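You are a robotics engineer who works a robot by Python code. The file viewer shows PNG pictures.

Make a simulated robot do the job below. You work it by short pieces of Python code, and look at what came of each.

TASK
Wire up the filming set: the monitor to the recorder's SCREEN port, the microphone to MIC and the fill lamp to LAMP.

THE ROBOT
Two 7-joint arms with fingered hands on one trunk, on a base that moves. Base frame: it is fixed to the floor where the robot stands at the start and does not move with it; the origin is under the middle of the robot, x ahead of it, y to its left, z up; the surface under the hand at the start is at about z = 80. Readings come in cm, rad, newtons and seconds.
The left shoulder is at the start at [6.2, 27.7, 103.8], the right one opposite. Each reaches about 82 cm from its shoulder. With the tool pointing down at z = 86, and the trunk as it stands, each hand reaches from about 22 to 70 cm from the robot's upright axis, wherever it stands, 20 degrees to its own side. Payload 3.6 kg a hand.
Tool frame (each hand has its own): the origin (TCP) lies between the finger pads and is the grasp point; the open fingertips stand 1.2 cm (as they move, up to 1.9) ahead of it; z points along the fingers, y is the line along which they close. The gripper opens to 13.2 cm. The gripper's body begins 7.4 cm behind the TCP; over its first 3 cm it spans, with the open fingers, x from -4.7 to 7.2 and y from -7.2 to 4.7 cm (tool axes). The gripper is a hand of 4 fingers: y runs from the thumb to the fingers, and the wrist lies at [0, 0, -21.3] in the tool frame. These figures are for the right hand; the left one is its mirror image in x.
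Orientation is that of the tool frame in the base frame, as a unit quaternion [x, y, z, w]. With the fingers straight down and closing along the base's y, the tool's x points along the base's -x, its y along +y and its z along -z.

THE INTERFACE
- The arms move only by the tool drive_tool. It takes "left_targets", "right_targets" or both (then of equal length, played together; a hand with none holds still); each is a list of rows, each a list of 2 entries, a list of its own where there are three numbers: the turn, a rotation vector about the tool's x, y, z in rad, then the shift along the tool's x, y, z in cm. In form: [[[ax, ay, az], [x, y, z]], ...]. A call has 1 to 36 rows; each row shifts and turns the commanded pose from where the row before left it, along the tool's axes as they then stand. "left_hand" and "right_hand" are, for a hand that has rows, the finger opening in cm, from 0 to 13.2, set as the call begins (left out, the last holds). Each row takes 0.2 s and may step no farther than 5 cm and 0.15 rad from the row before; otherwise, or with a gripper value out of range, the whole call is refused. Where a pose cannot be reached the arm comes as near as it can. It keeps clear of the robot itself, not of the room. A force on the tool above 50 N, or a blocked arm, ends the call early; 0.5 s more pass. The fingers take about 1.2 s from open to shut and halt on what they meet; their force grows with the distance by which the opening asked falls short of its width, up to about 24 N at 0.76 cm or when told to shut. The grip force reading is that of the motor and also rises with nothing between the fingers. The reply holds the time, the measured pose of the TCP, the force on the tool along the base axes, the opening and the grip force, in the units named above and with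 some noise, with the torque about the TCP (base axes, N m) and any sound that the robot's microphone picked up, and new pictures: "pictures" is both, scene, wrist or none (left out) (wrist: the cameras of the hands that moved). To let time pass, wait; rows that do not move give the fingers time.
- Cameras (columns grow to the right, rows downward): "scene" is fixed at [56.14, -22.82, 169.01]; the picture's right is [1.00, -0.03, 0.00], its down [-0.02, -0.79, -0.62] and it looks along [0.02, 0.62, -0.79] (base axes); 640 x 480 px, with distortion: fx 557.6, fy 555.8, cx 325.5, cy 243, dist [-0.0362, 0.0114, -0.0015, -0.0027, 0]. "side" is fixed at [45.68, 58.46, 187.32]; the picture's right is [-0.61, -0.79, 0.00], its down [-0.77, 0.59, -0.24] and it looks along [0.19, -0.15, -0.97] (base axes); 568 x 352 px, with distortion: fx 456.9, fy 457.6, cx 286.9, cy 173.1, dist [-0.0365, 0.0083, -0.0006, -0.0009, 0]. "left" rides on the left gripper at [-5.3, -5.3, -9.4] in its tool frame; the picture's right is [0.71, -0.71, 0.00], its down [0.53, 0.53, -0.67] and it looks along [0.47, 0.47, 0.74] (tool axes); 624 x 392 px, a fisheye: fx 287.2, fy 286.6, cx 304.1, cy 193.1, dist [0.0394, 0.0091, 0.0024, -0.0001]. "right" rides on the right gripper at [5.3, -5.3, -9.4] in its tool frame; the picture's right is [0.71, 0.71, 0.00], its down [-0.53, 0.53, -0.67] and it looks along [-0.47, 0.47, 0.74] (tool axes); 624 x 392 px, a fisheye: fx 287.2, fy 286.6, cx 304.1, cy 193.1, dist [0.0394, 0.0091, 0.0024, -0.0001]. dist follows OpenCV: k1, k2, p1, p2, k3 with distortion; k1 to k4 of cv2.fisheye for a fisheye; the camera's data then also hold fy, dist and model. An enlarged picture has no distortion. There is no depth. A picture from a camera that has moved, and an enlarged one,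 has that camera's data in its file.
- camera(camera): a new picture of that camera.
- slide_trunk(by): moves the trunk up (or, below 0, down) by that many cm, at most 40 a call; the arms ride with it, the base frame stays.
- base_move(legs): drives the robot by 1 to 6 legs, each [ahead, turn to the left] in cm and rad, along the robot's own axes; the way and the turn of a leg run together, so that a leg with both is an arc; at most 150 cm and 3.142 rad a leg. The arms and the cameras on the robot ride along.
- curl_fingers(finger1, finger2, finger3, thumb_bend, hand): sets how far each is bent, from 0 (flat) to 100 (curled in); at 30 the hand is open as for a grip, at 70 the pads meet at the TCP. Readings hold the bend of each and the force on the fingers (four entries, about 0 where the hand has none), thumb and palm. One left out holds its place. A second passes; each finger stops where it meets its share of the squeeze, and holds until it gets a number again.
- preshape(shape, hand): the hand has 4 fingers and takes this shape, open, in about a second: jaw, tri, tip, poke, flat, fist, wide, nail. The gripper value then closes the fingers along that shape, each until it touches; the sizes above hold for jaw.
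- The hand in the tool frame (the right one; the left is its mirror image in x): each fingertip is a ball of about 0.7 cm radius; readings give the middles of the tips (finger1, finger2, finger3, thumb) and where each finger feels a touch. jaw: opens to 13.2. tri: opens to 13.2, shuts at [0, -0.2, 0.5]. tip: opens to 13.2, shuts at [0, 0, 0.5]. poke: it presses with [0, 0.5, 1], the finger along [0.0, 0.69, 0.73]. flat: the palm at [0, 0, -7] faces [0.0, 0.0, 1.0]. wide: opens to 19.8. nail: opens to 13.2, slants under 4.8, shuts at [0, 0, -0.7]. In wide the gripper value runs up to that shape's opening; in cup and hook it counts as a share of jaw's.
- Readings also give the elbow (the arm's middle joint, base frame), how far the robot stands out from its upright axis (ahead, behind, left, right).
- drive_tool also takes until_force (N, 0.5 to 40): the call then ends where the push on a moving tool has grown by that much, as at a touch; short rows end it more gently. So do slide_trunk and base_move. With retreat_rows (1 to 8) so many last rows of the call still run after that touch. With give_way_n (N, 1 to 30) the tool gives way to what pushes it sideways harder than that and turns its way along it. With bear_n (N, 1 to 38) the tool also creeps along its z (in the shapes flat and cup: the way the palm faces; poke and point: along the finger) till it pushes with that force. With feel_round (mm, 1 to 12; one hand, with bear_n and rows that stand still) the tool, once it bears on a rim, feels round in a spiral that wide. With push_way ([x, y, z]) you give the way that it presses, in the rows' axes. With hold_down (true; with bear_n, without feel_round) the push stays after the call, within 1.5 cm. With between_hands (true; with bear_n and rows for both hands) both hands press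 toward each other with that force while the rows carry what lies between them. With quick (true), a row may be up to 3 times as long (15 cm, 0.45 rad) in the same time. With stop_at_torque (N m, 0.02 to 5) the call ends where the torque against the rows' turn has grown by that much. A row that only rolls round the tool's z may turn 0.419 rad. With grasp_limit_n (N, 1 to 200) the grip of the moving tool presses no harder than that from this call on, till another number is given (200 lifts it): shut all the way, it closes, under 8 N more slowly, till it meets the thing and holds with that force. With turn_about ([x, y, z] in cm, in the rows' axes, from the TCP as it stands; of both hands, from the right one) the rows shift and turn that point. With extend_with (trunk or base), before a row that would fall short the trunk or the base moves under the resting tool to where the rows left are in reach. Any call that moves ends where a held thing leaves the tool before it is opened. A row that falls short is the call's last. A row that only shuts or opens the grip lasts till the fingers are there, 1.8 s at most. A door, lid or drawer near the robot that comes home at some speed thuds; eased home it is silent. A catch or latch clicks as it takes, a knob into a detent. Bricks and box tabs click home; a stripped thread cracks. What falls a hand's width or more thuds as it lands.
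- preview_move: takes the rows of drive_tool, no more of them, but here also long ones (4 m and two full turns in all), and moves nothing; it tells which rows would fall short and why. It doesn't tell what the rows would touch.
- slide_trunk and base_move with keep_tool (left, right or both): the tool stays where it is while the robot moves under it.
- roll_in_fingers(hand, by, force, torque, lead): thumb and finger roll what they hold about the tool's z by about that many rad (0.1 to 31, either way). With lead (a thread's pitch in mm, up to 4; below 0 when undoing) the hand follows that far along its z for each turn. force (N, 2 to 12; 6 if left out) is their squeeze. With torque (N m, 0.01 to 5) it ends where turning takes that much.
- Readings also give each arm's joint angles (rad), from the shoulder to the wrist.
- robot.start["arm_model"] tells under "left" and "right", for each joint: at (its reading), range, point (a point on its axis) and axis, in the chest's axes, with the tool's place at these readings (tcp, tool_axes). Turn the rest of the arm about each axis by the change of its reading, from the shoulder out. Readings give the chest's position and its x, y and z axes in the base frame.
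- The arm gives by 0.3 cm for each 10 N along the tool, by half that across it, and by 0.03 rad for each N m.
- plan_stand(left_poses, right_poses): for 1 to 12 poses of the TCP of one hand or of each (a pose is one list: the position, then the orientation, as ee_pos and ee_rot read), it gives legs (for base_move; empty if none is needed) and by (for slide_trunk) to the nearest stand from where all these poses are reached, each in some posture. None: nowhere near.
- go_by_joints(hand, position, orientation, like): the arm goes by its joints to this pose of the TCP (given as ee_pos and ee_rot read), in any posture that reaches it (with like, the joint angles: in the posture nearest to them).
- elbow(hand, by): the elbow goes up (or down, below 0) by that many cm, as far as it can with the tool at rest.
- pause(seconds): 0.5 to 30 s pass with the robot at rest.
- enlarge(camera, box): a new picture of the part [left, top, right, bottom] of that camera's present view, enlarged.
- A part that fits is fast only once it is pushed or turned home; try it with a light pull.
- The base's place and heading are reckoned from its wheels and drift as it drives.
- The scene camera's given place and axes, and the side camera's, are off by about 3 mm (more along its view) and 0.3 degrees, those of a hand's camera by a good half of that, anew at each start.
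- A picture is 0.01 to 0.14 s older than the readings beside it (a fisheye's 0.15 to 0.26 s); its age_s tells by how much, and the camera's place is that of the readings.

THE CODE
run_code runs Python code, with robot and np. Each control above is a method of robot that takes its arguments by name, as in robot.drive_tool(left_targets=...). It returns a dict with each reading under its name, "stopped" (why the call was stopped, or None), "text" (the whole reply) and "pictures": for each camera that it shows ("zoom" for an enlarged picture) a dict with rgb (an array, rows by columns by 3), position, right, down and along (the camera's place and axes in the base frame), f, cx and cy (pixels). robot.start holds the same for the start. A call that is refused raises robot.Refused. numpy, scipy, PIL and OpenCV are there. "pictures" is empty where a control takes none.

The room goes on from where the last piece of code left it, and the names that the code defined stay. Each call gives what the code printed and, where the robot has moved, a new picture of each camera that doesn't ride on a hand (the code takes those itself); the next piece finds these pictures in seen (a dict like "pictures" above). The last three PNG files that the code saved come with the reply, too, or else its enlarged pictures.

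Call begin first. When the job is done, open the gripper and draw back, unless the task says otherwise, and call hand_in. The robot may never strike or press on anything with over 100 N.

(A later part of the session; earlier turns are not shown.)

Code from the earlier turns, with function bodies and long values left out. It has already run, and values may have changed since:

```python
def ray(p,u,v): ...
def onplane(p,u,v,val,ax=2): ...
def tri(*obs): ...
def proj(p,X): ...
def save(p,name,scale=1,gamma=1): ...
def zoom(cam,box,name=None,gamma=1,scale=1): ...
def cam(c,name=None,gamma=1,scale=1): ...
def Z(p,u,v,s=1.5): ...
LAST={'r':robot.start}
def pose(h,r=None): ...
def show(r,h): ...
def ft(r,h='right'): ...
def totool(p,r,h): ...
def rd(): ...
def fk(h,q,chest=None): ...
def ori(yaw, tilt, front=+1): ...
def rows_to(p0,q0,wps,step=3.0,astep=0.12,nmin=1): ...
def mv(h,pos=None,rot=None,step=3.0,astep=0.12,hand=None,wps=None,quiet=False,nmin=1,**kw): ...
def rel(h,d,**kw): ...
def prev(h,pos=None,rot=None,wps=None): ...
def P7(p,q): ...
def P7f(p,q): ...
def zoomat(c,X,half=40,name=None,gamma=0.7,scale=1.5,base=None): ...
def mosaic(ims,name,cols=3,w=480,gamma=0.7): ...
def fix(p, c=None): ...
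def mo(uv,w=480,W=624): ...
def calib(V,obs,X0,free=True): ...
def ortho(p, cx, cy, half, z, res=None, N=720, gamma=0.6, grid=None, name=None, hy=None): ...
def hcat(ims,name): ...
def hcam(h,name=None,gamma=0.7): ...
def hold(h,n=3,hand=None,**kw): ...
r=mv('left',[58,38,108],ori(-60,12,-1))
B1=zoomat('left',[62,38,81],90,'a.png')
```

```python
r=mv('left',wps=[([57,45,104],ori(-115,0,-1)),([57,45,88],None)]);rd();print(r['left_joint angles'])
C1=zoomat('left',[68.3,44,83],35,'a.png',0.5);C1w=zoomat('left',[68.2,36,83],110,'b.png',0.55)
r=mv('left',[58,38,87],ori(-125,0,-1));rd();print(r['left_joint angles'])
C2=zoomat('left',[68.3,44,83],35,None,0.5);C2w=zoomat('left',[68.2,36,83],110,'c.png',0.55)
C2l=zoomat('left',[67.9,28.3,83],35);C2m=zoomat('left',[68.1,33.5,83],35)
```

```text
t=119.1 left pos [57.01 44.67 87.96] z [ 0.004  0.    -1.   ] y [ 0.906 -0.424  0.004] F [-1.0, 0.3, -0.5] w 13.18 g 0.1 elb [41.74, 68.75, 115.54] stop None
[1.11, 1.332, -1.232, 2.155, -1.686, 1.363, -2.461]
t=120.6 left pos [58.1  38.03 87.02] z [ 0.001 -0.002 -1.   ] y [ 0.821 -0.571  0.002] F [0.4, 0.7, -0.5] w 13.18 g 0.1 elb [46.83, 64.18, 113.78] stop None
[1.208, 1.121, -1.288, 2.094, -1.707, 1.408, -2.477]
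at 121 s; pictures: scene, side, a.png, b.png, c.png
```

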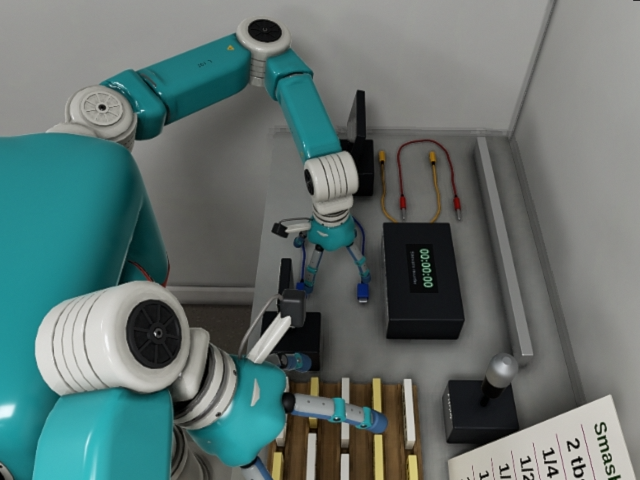

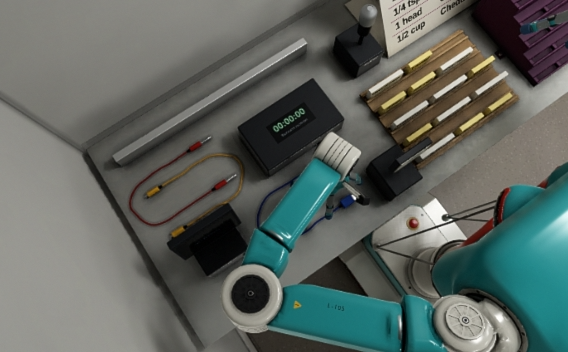

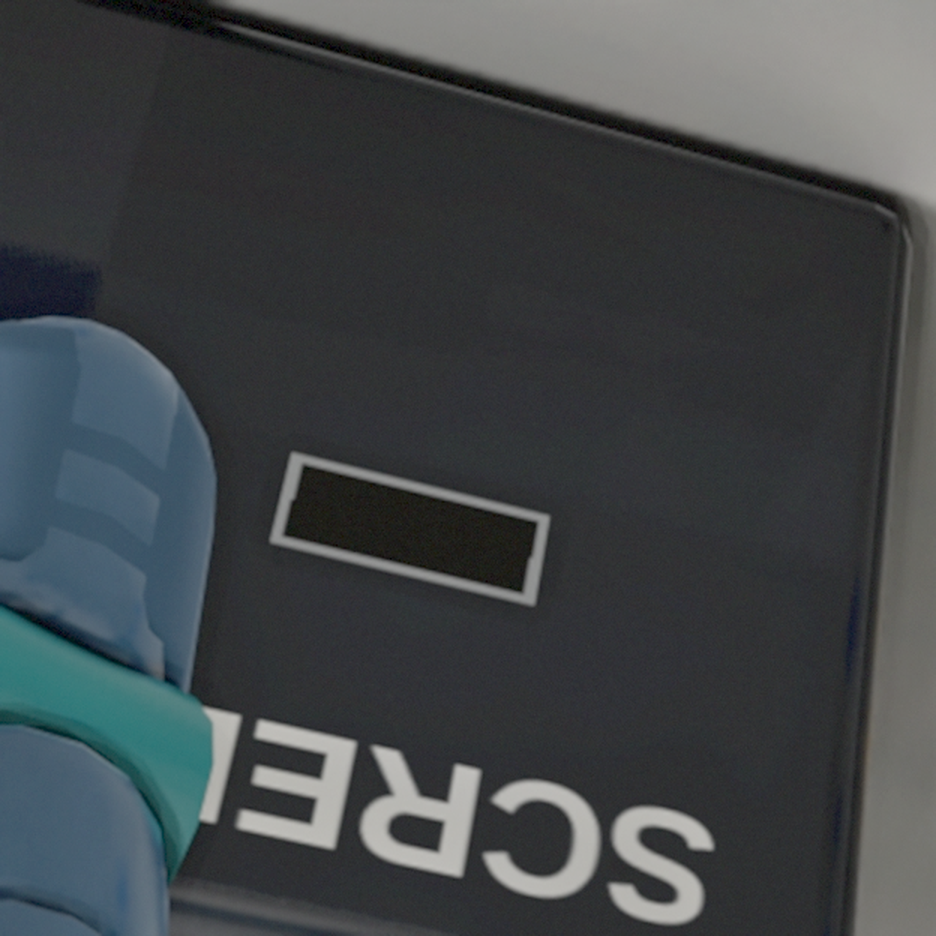

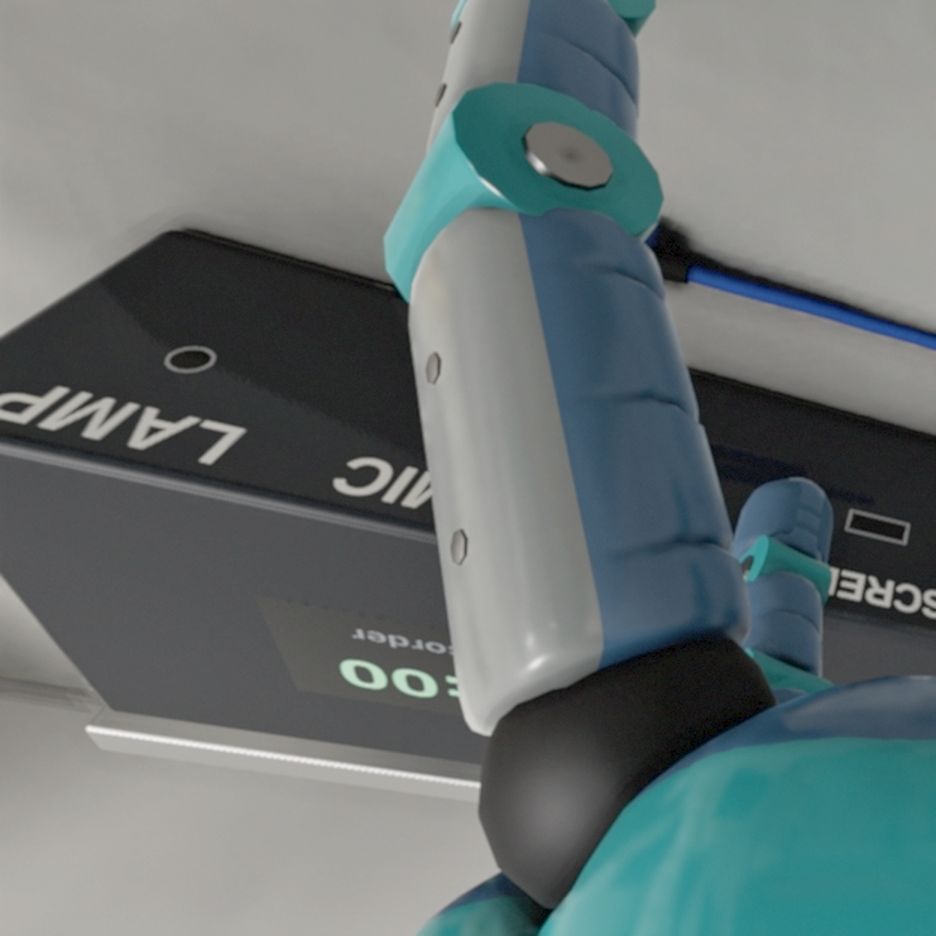

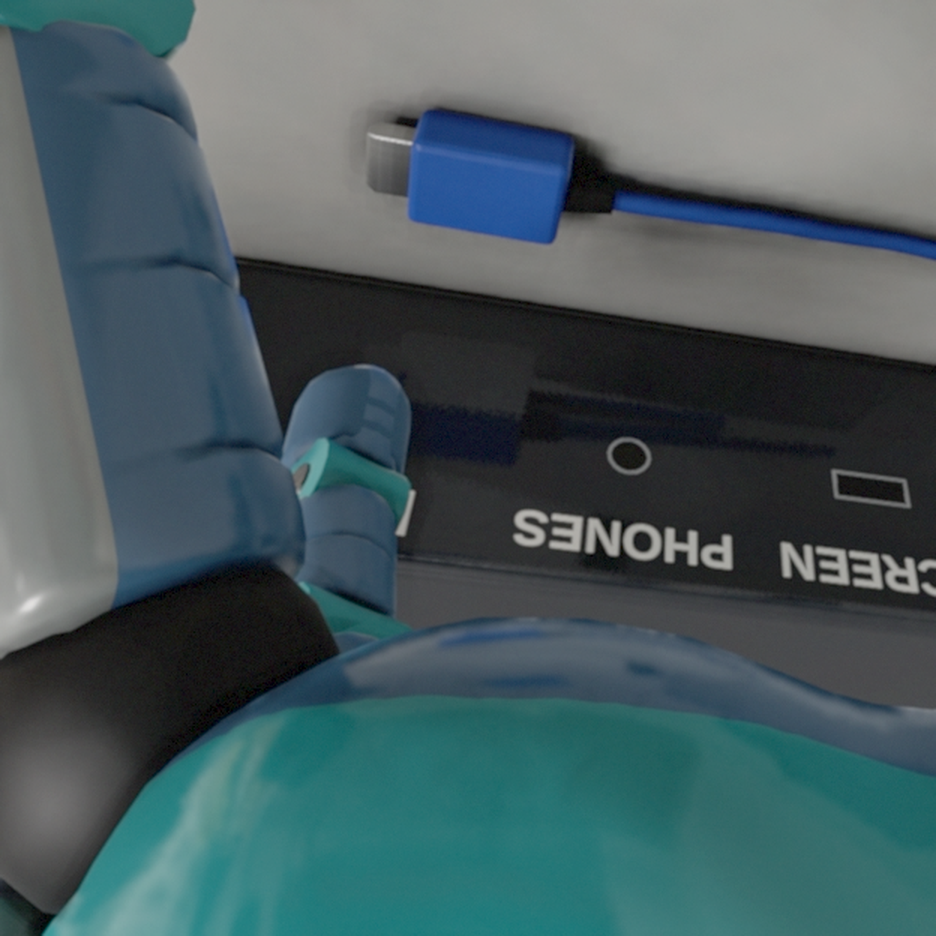

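```python
zoomat('left',[64,33.8,80.2],32,'a.png',0.8)
r=mv('left',wps=[([59,38,90],ori(-90,0,-1)),([61,34,88],ori(-45,0,-1))]);rd()
D1=zoomat('left',[64,33.8,80.2],32,'b.png',0.9)
D2=zoomat('left',[52.5,34.2,80.2],32,'c.png',0.9)
```

```text
t=124.0 left pos [61.05 34.05 88.03] z [ 0.  0. -1.] y [0.712 0.702 0.   ] F [-0.2, -0.7, -0.4] w 13.18 g 0.0 elb [49.77, 60.62, 112.25] stop None
at 125 s; pictures: scene, side, a.png, b.png, c.png
```

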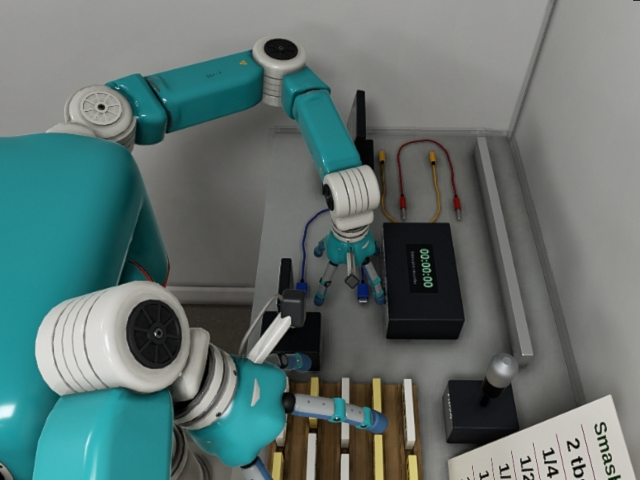

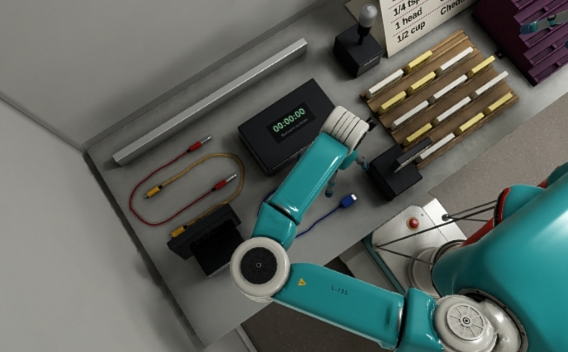

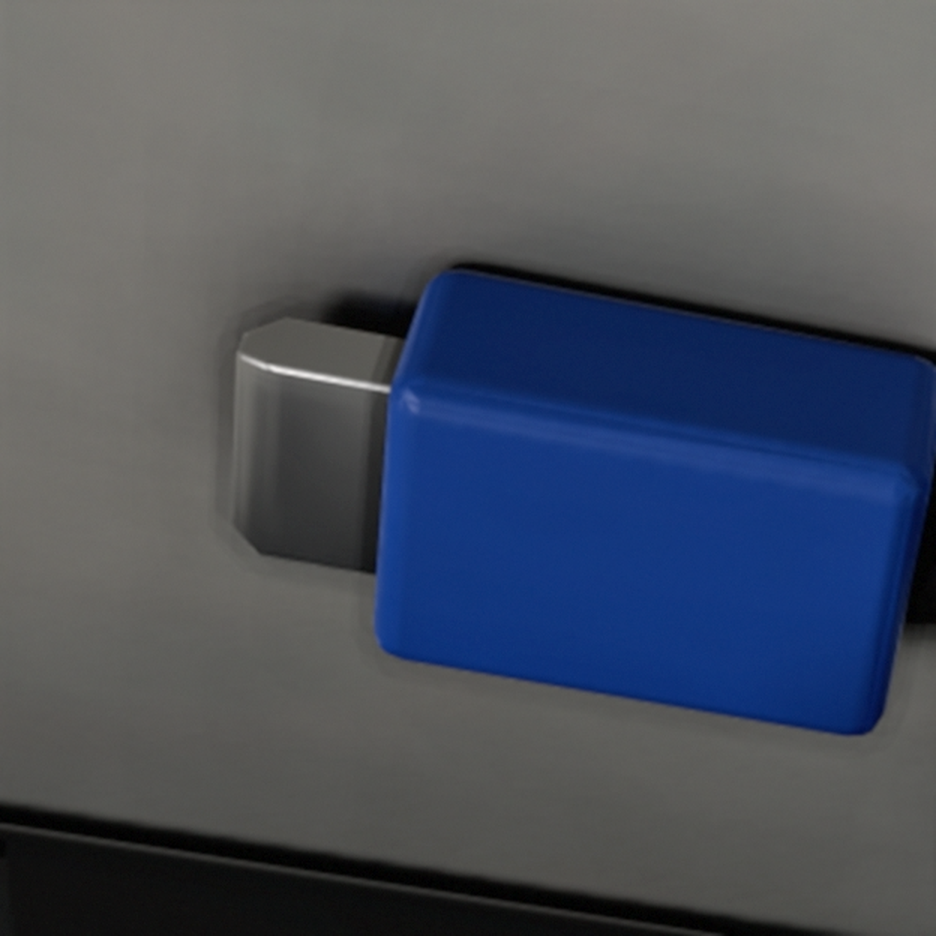

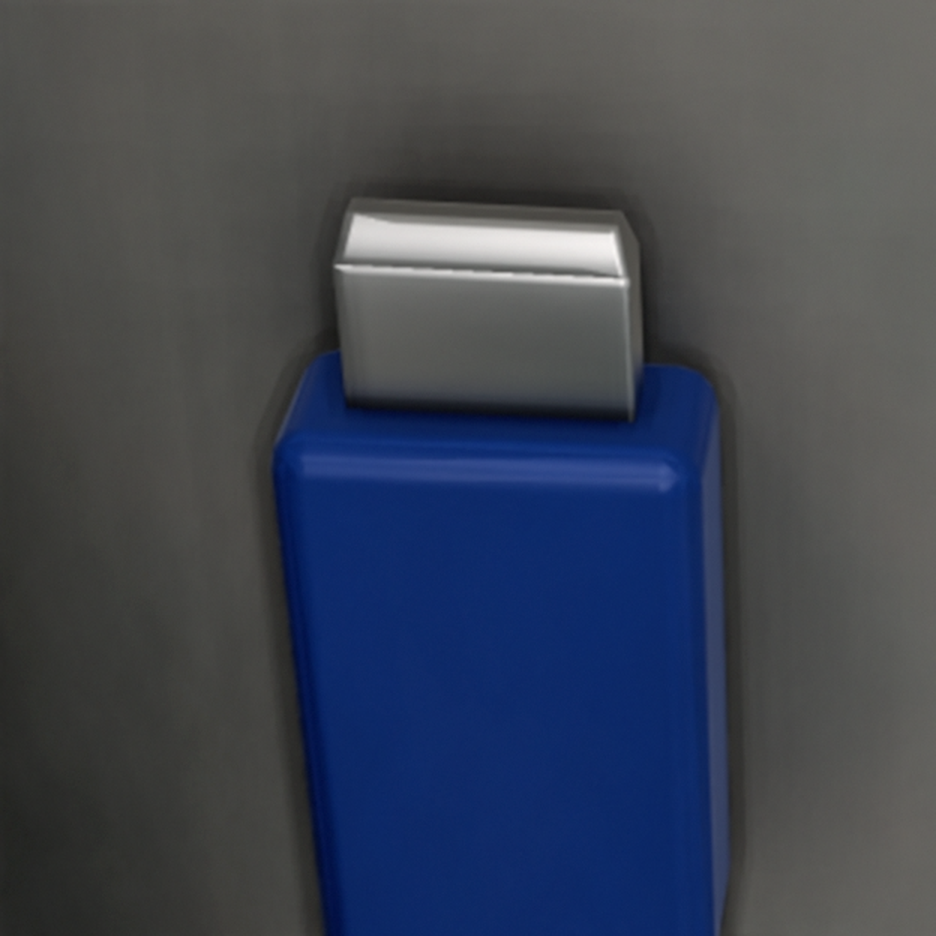

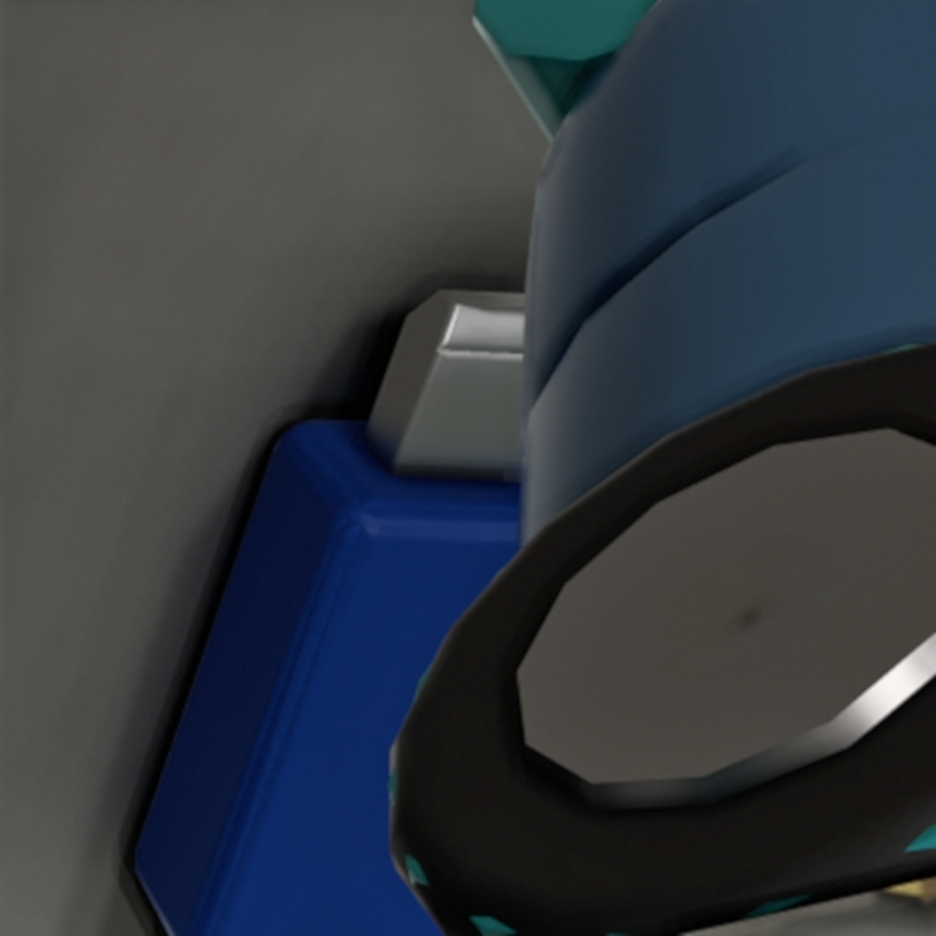

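```python
def curl(h,n=1,**kw):
    for i in range(n): r=robot.curl_fingers(hand=h,**kw)
    LAST['r']=r; return r
def slim(h,b=60):
    r=robot.preshape(shape='jaw',hand=h);LAST['r']=r
    curl(h,1,finger1=100,finger2=50,thumb_bend=50)
    for i in range(4):
        if LAST['r'][h+'_bend'][0]>97: break
        curl(h,1,finger1=100)
    for i in range(4):
        if LAST['r'][h+'_bend'][2]>85: break
        curl(h,1,finger3=88)
    r=curl(h,1,finger2=b,thumb_bend=b); ft(r,h); return r
def tips(h,r=None):
    r=r or LAST['r'];p,q=pose(h,r);return q.apply(np.array(r[h+'_fingertips']))+p
r=mv('left',[59,40,92],ori(-2.5,15,-1))
slim('left',68)
r=mv('left',[58.5,42,83]);print(tips('left'))
r=rel('left',[0,0,-4],step=0.15,until_force=2.5);r=rd();show(r,'left');print(tips('left'));ft(r,'left')
hcam('left','a.png')
zoomat('scene',[58.5,42,84],50,'b.png')
```

```text
t=126.4 left pos [58.88 39.93 91.86] z [ 0.263 -0.017 -0.965] y [ 0.039  0.999 -0.007] F [-0.4, 0.5, -0.1] w 13.18 g 0.0 elb [43.61, 67.43, 115.13] stop None
fingers [[1.69, 0.02, -3.93], [0.0, 1.58, 0.76], [-1.02, 0.03, -1.61], [0.01, -1.12, 0.55]] [100.0, 64.0, 86.0, 70.0] 3.42 [0.1, 0.1, 0.0, 0.0, 0.0, 0.1] 0.1
t=137.1 left pos [58.28 42.18 83.06] z [ 0.258 -0.017 -0.966] y [ 0.043  0.999 -0.006] F [-0.1, -0.2, 0.9] w 3.19 g 0.1 elb [41.61, 68.39, 110.76] stop None
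[[55.637 42.336 86.421]
 [58.475 43.16  82.598]
 [58.851 42.197 84.878]
 [58.342 41.424 82.635]]
t=140.4 left pos [58.24 42.05 81.4 ] z [ 0.26  -0.015 -0.966] y [ 0.043  0.999 -0.004] F [-1.5, 1.8, 4.5] w 3.19 g 2.0 elb [42.06, 68.07, 110.18] stop stopped in row 14 (left hand): the force on the tool changed by as much as was asked; the commanded pose now lies on the row's line, as far along as the tool got
t=140.9 left pos [58.2  42.02 81.29] z [ 0.26  -0.013 -0.966] y [ 0.043  0.999 -0.002] F [0.2, -0.1, 1.0] w 3.19 g 0.8 elb [41.81, 67.92, 109.77] stop None
[[55.55  42.161 84.646]
 [58.361 43.143 80.79 ]
 [58.767 42.03  83.11 ]
 [58.263 41.266 80.862]]
fingers [[1.69, 0.02, -3.93], [0.02, 1.13, 0.51], [-1.02, 0.03, -1.61], [0.02, -0.75, 0.44]] [100.0, 68.0, 86.0, 70.0] 3.19 [0.0, 1.2, 0.0, 0.1, 0.0, 0.1] 0.8
at 141 s; pictures: scene, side, a.png, b.png
```

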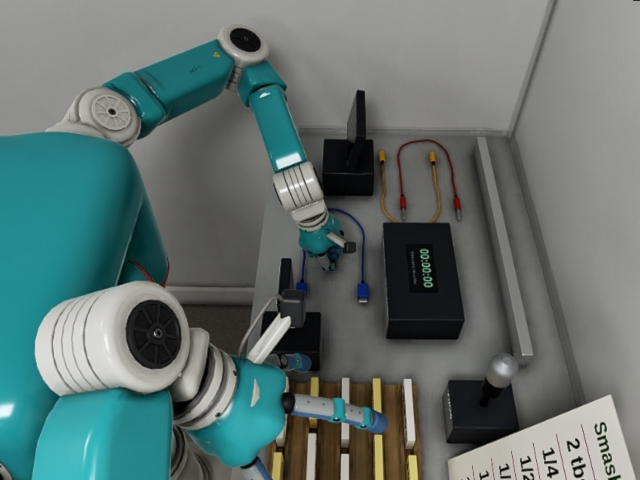

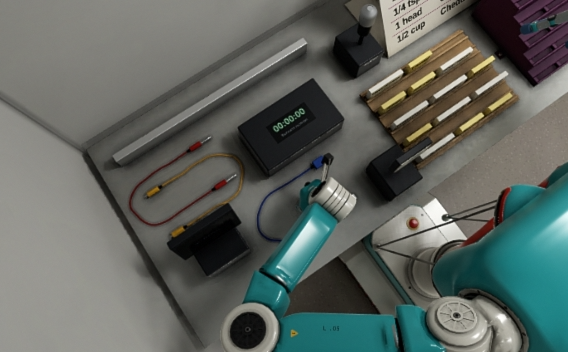

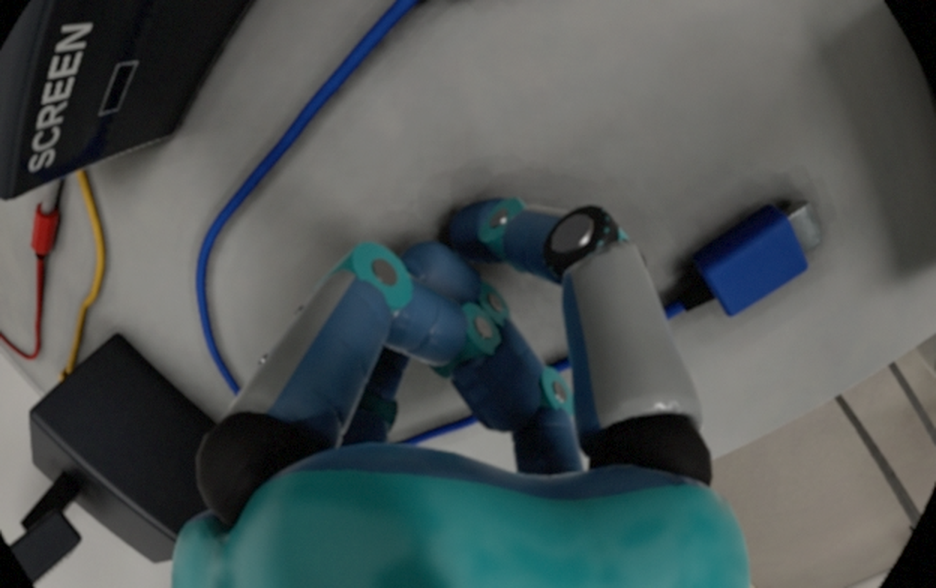

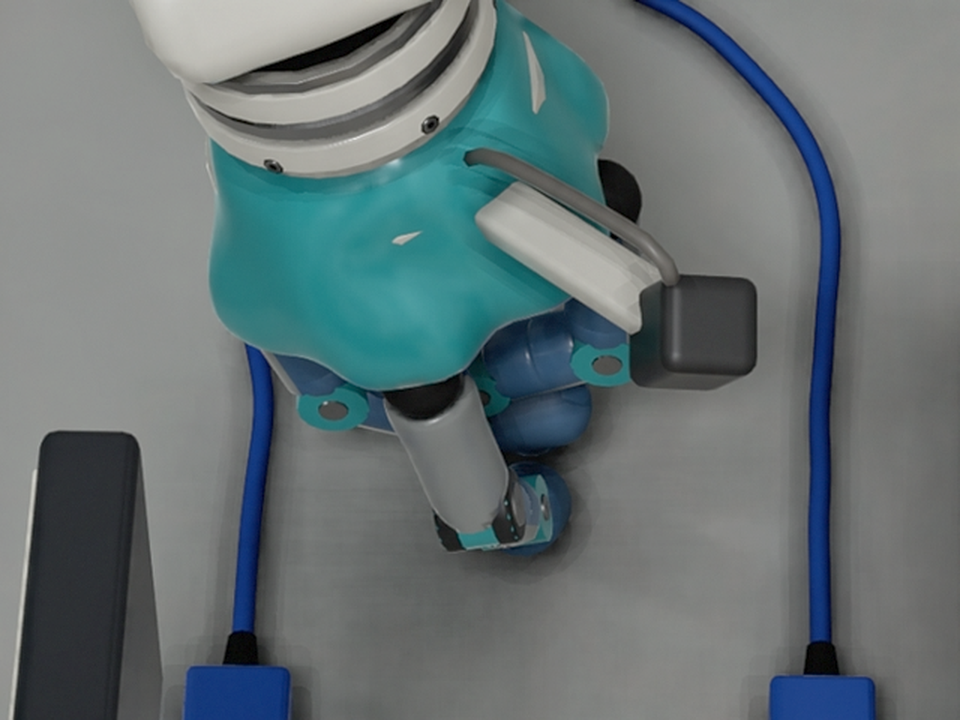

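```python
TZ=80.05
def tcp_for(tip,q,off=(0,0,0.5)): return np.array(tip,float)-q.apply(off)
r=rel('left',[0,0,4])
curl('left',2,finger3=100);r=curl('left',1,finger2=69,thumb_bend=69);ft(r,'left')
q=ori(-2.5,28,-1)
r=mv('left',tcp_for([66.3,35.4,84.5],q),q,step=2);rd()
p=zoomat('left',[65,35.4,81],70,'a.png')
hcat([ortho(p,64.5,35.5,5,81.1),ortho(B1,64.5,35.5,5,81.1)],'b.png')
zoomat('scene',[65,35.4,84],50,'c.png')
```

```text
t=141.8 left pos [58.28 42.19 85.16] z [ 0.26  -0.013 -0.966] y [ 0.043  0.999 -0.002] F [-0.5, 0.0, -0.8] w 3.19 g 0.0 elb [41.78, 68.59, 112.03] stop None
fingers [[1.75, 0.01, -4.11], [0.06, 0.83, 0.44], [-1.21, 0.02, -2.2], [-0.02, -0.69, 0.38]] [100.0, 69.0, 89.0, 70.0] 3.37 [0.0, 0.0, 0.0, 0.0, 0.0, 0.0] 0.1
t=146.4 left pos [66.02 35.6  85.22] z [ 0.466 -0.019 -0.885] y [ 0.041  0.999 -0.   ] F [0.6, 0.1, 0.1] w 3.37 g 0.1 elb [46.84, 63.07, 108.5] stop None
at 147 s; pictures: scene, side, a.png, b.png, c.png
```

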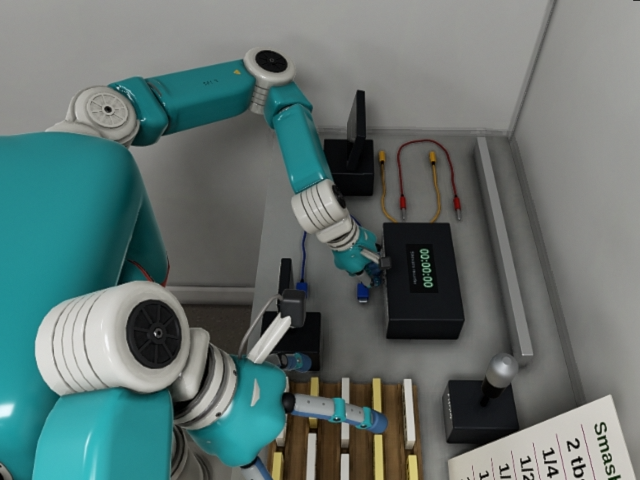

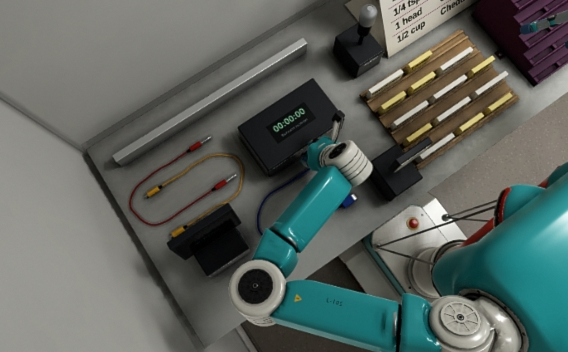

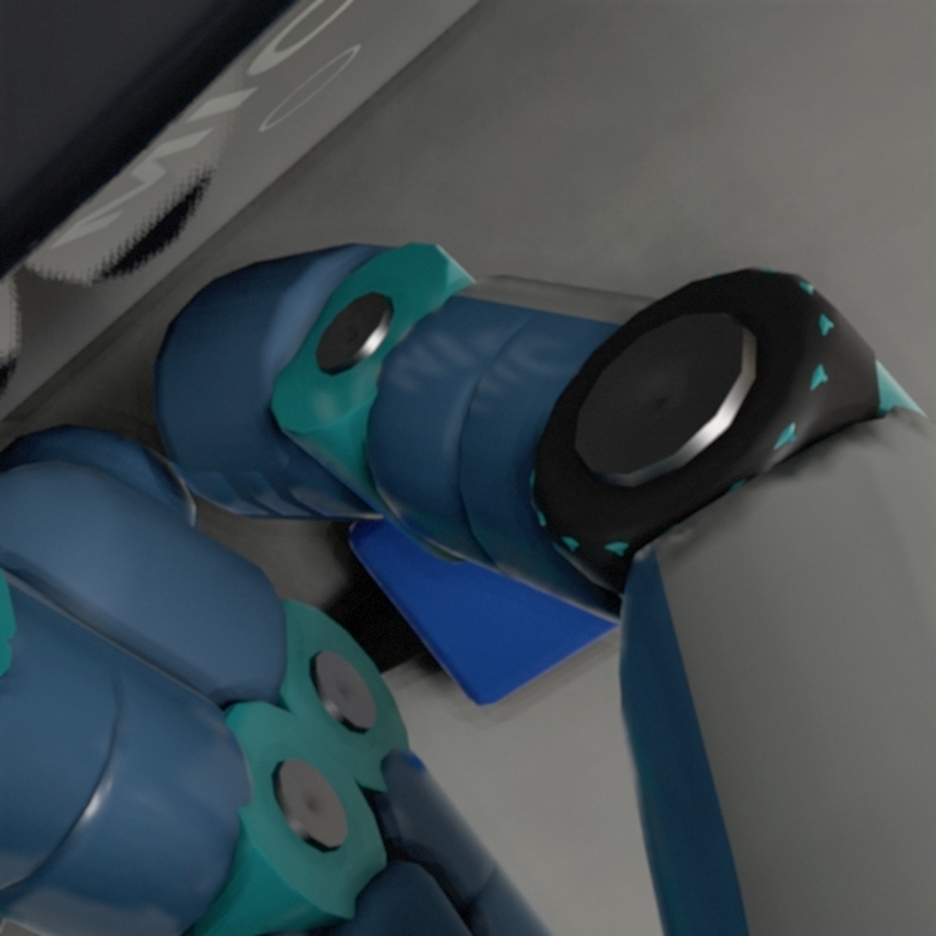

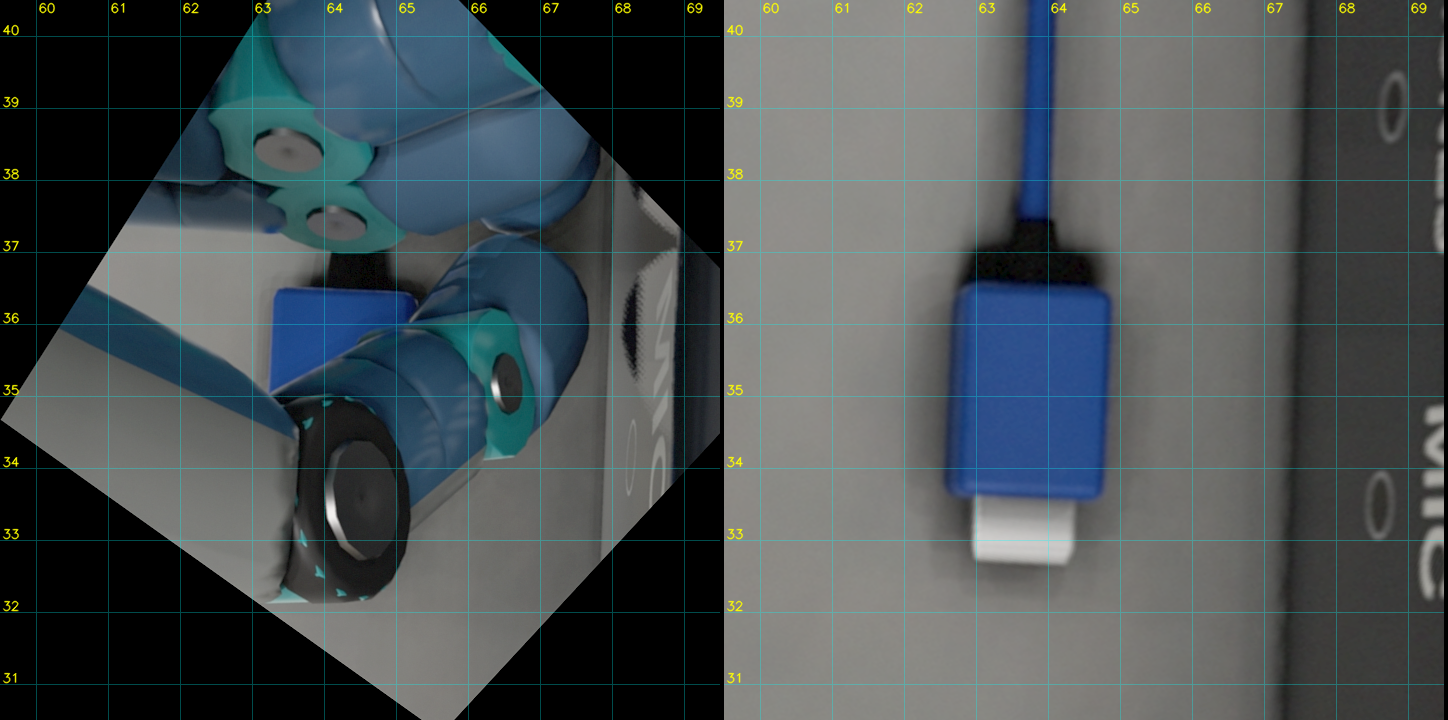

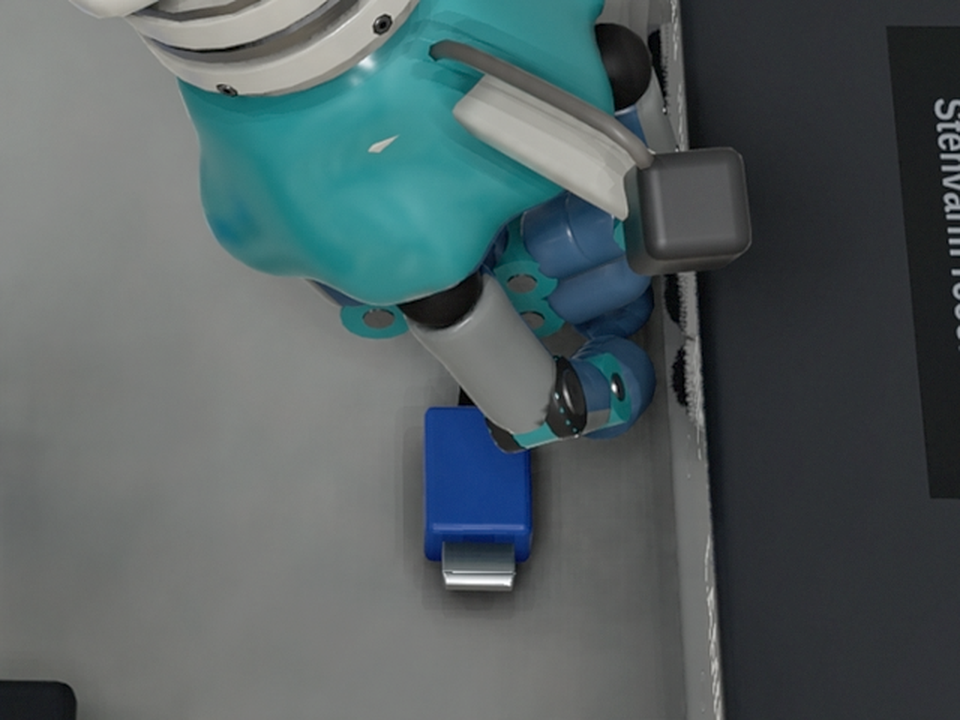

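```python
r=mv('left',tcp_for([66.5,35.3,82.5],q),q,step=1,until_force=3)
r=mv('left',tcp_for([66.5,35.3,80.98],q),q,step=0.25,until_force=3);print(tips('left'))
if not r['stopped']:
    r=rel('left',[-4,0,0],step=0.4,until_force=4);print(tips('left'))
    r=rel('left',[0.7,0,0],step=0.4)
    r=rel('left',[0,0,6],step=1.5)
zoomat('scene',[60,38,82],70,'c.png')
```

```text
t=148.4 left pos [66.36 35.12 82.76] z [ 0.473 -0.018 -0.881] y [0.041 0.999 0.002] F [-1.1, -0.2, 0.4] w 3.36 g 0.7 elb [47.06, 62.17, 106.61] stop None
t=150.2 left pos [66.46 35.25 81.31] z [ 0.471 -0.017 -0.882] y [0.041 0.999 0.002] F [0.0, -0.1, 0.6] w 3.36 g 0.2 elb [46.8, 62.64, 105.86] stop None
[[62.926 35.368 84.171]
 [66.648 36.074 80.895]
 [66.491 35.264 83.821]
 [66.629 34.553 80.983]]
t=152.5 left pos [62.49 35.27 81.39] z [ 0.471 -0.017 -0.882] y [0.041 0.999 0.002] F [-0.2, 0.4, 0.5] w 3.38 g 0.0 elb [46.15, 63.21, 105.86] stop None
[[59.076 35.434 84.178]
 [62.678 36.094 80.975]
 [62.521 35.284 83.901]
 [62.659 34.573 81.063]]
t=153.2 left pos [63.11 35.22 81.31] z [ 0.469 -0.017 -0.883] y [0.041 0.999 0.002] F [0.3, -0.4, 0.4] w 3.38 g 0.0 elb [46.24, 62.75, 105.65] stop None
t=154.5 left pos [63.11 35.24 87.4 ] z [ 0.469 -0.017 -0.883] y [0.041 0.999 0.002] F [-0.2, -0.4, 0.2] w 3.38 g 0.0 elb [46.58, 63.87, 109.4] stop None
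at 154 s; pictures: scene, side, c.png
```

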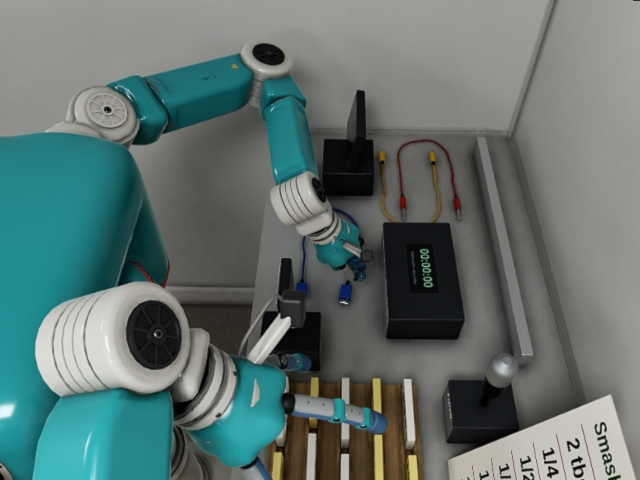

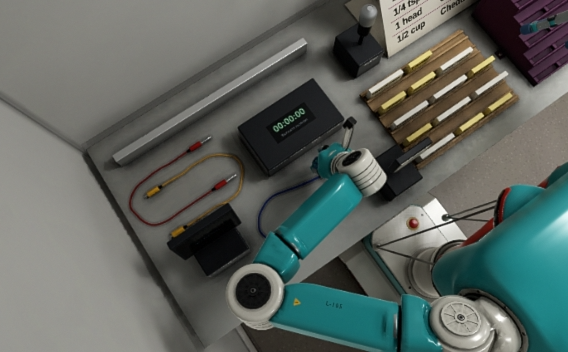

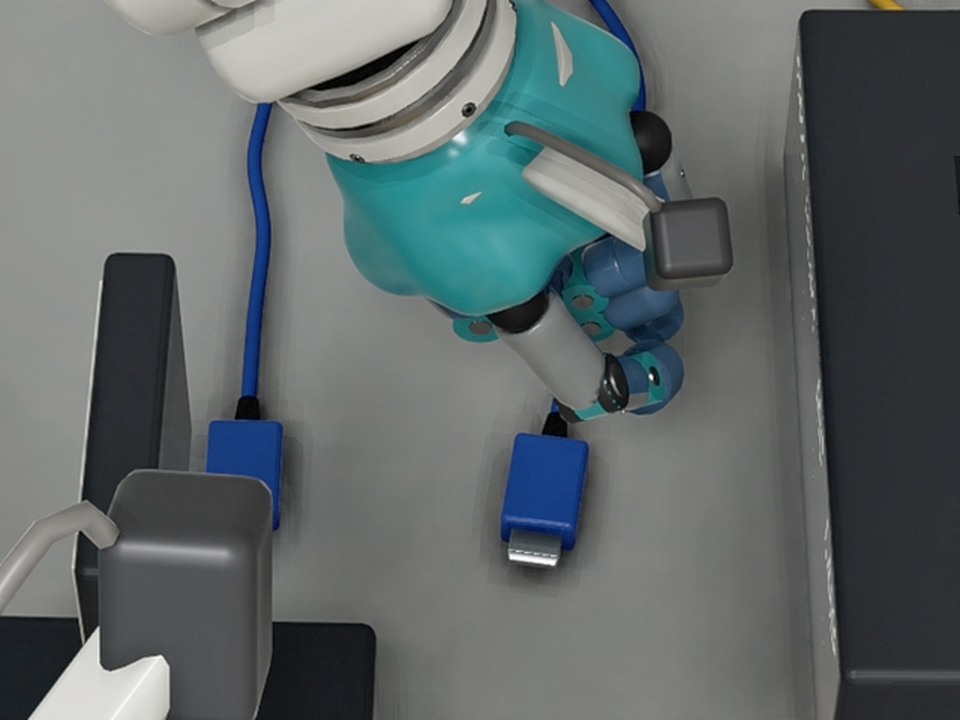

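```python
curl('left',1,finger2=57,thumb_bend=57)
q=ori(-2.5,20,-1)
r=mv('left',wps=[([56,48,92],q),([49,62,90],q),([48,66,85],q)]);rd();print(r['left_joint angles'])
E1=zoomat('left',[57.7,66.2,83.5],45,'a.png',0.5)
r=mv('left',wps=[([48,64,90],ori(-50,10,-1)),([48,62,88],ori(-100,0,-1))]);rd();print(r['left_joint angles'])
E2=zoomat('left',[57.7,66.2,83.5],45,'b.png',0.5);hcam('left','c.png')
```

```text
t=159.2 left pos [47.97 66.22 85.03] z [ 0.342 -0.02  -0.939] y [ 0.047  0.999 -0.004] F [-0.4, -0.3, -0.2] w 3.88 g 0.2 elb [22.93, 71.9, 127.21] stop None
[0.672, 2.096, -1.449, 2.278, -1.979, 0.403, -0.874]
t=163.2 left pos [48.19 61.87 87.83] z [-0.001  0.004 -1.   ] y [ 0.985 -0.17  -0.002] F [0.5, -0.4, 0.4] w 3.88 g 0.0 elb [25.95, 73.16, 124.69] stop None
[0.747, 1.943, -1.169, 2.241, -1.545, 1.019, -2.726]
at 164 s; pictures: scene, side, a.png, b.png, c.png
```

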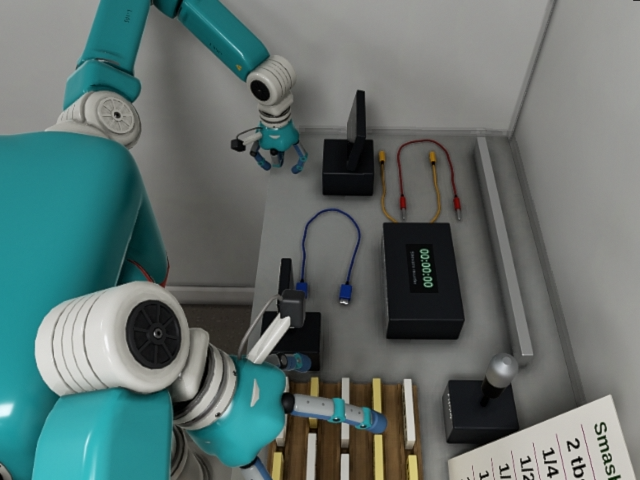

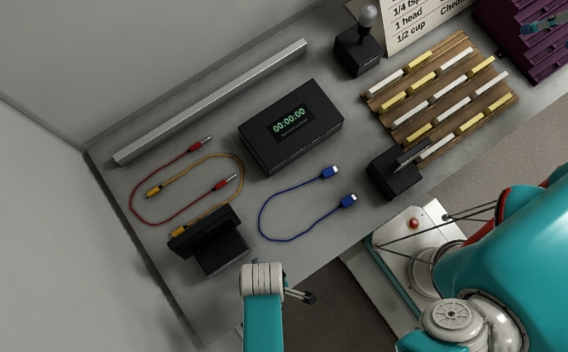

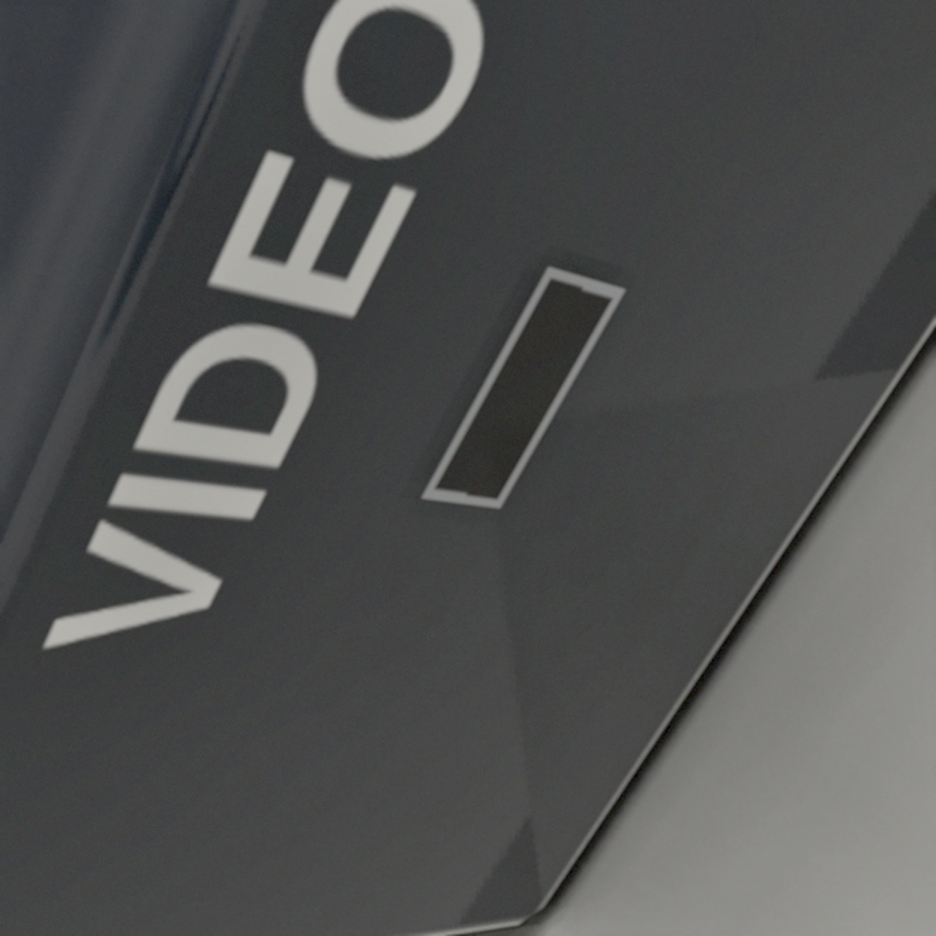

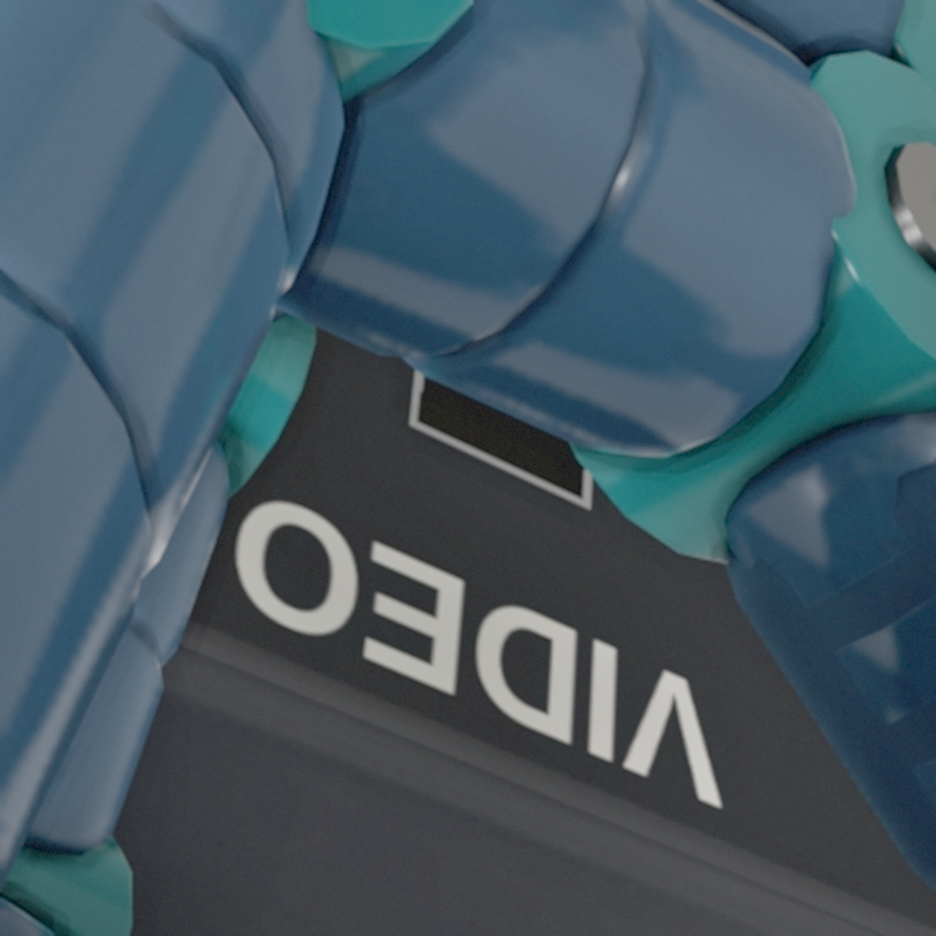

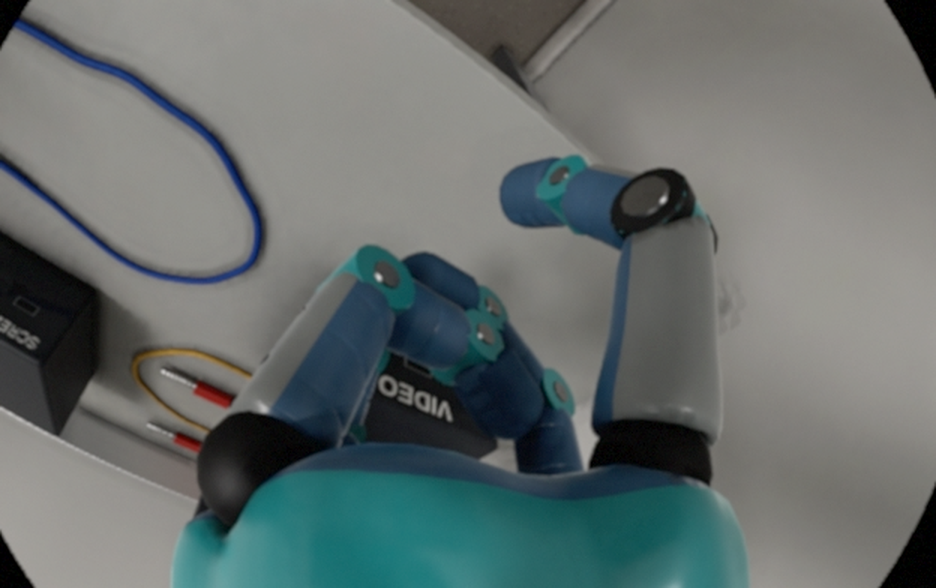

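```python
VID=np.array([57.7,66.2,83.5])
r=mv('left',wps=[([48,64,90],ori(-50,10,-1))]);rd()
E3=zoomat('left',VID,45)
r=mv('left',[48,71,85],q);rd()
E4=zoomat('left',VID,45)
r=mv('left',[52,66.3,84.2],q);rd()
E5=zoomat('left',VID,45)
r=mv('left',[50,63,85],ori(10,30,-1));rd()
E6=zoomat('left',VID,45)
mosaic([E3,E4,E5,E6],'a.png',2,624,0.5)
```

```text
t=165.7 left pos [48.   64.09 90.04] z [ 0.111 -0.138 -0.984] y [ 0.769  0.639 -0.003] F [0.3, -0.7, 0.4] w 3.88 g 0.0 elb [22.13, 71.84, 127.73] stop None
t=168.4 left pos [47.97 70.89 85.14] z [ 0.343 -0.015 -0.939] y [ 0.041  0.999 -0.001] F [-0.3, 0.4, -0.4] w 3.88 g 0.0 elb [22.44, 71.77, 127.8] stop None
t=169.9 left pos [52.14 66.36 83.97] z [ 0.342 -0.016 -0.939] y [ 0.045  0.999 -0.   ] F [-0.1, 0.5, 1.0] w 3.88 g 0.0 elb [25.14, 73.28, 124.77] stop None
t=171.4 left pos [49.83 63.14 85.  ] z [ 0.49   0.094 -0.866] y [-0.177  0.984  0.006] F [0.0, -0.3, -0.9] w 3.88 g 0.1 elb [24.34, 72.9, 125.28] stop None
at 172 s; pictures: scene, side, a.png
```

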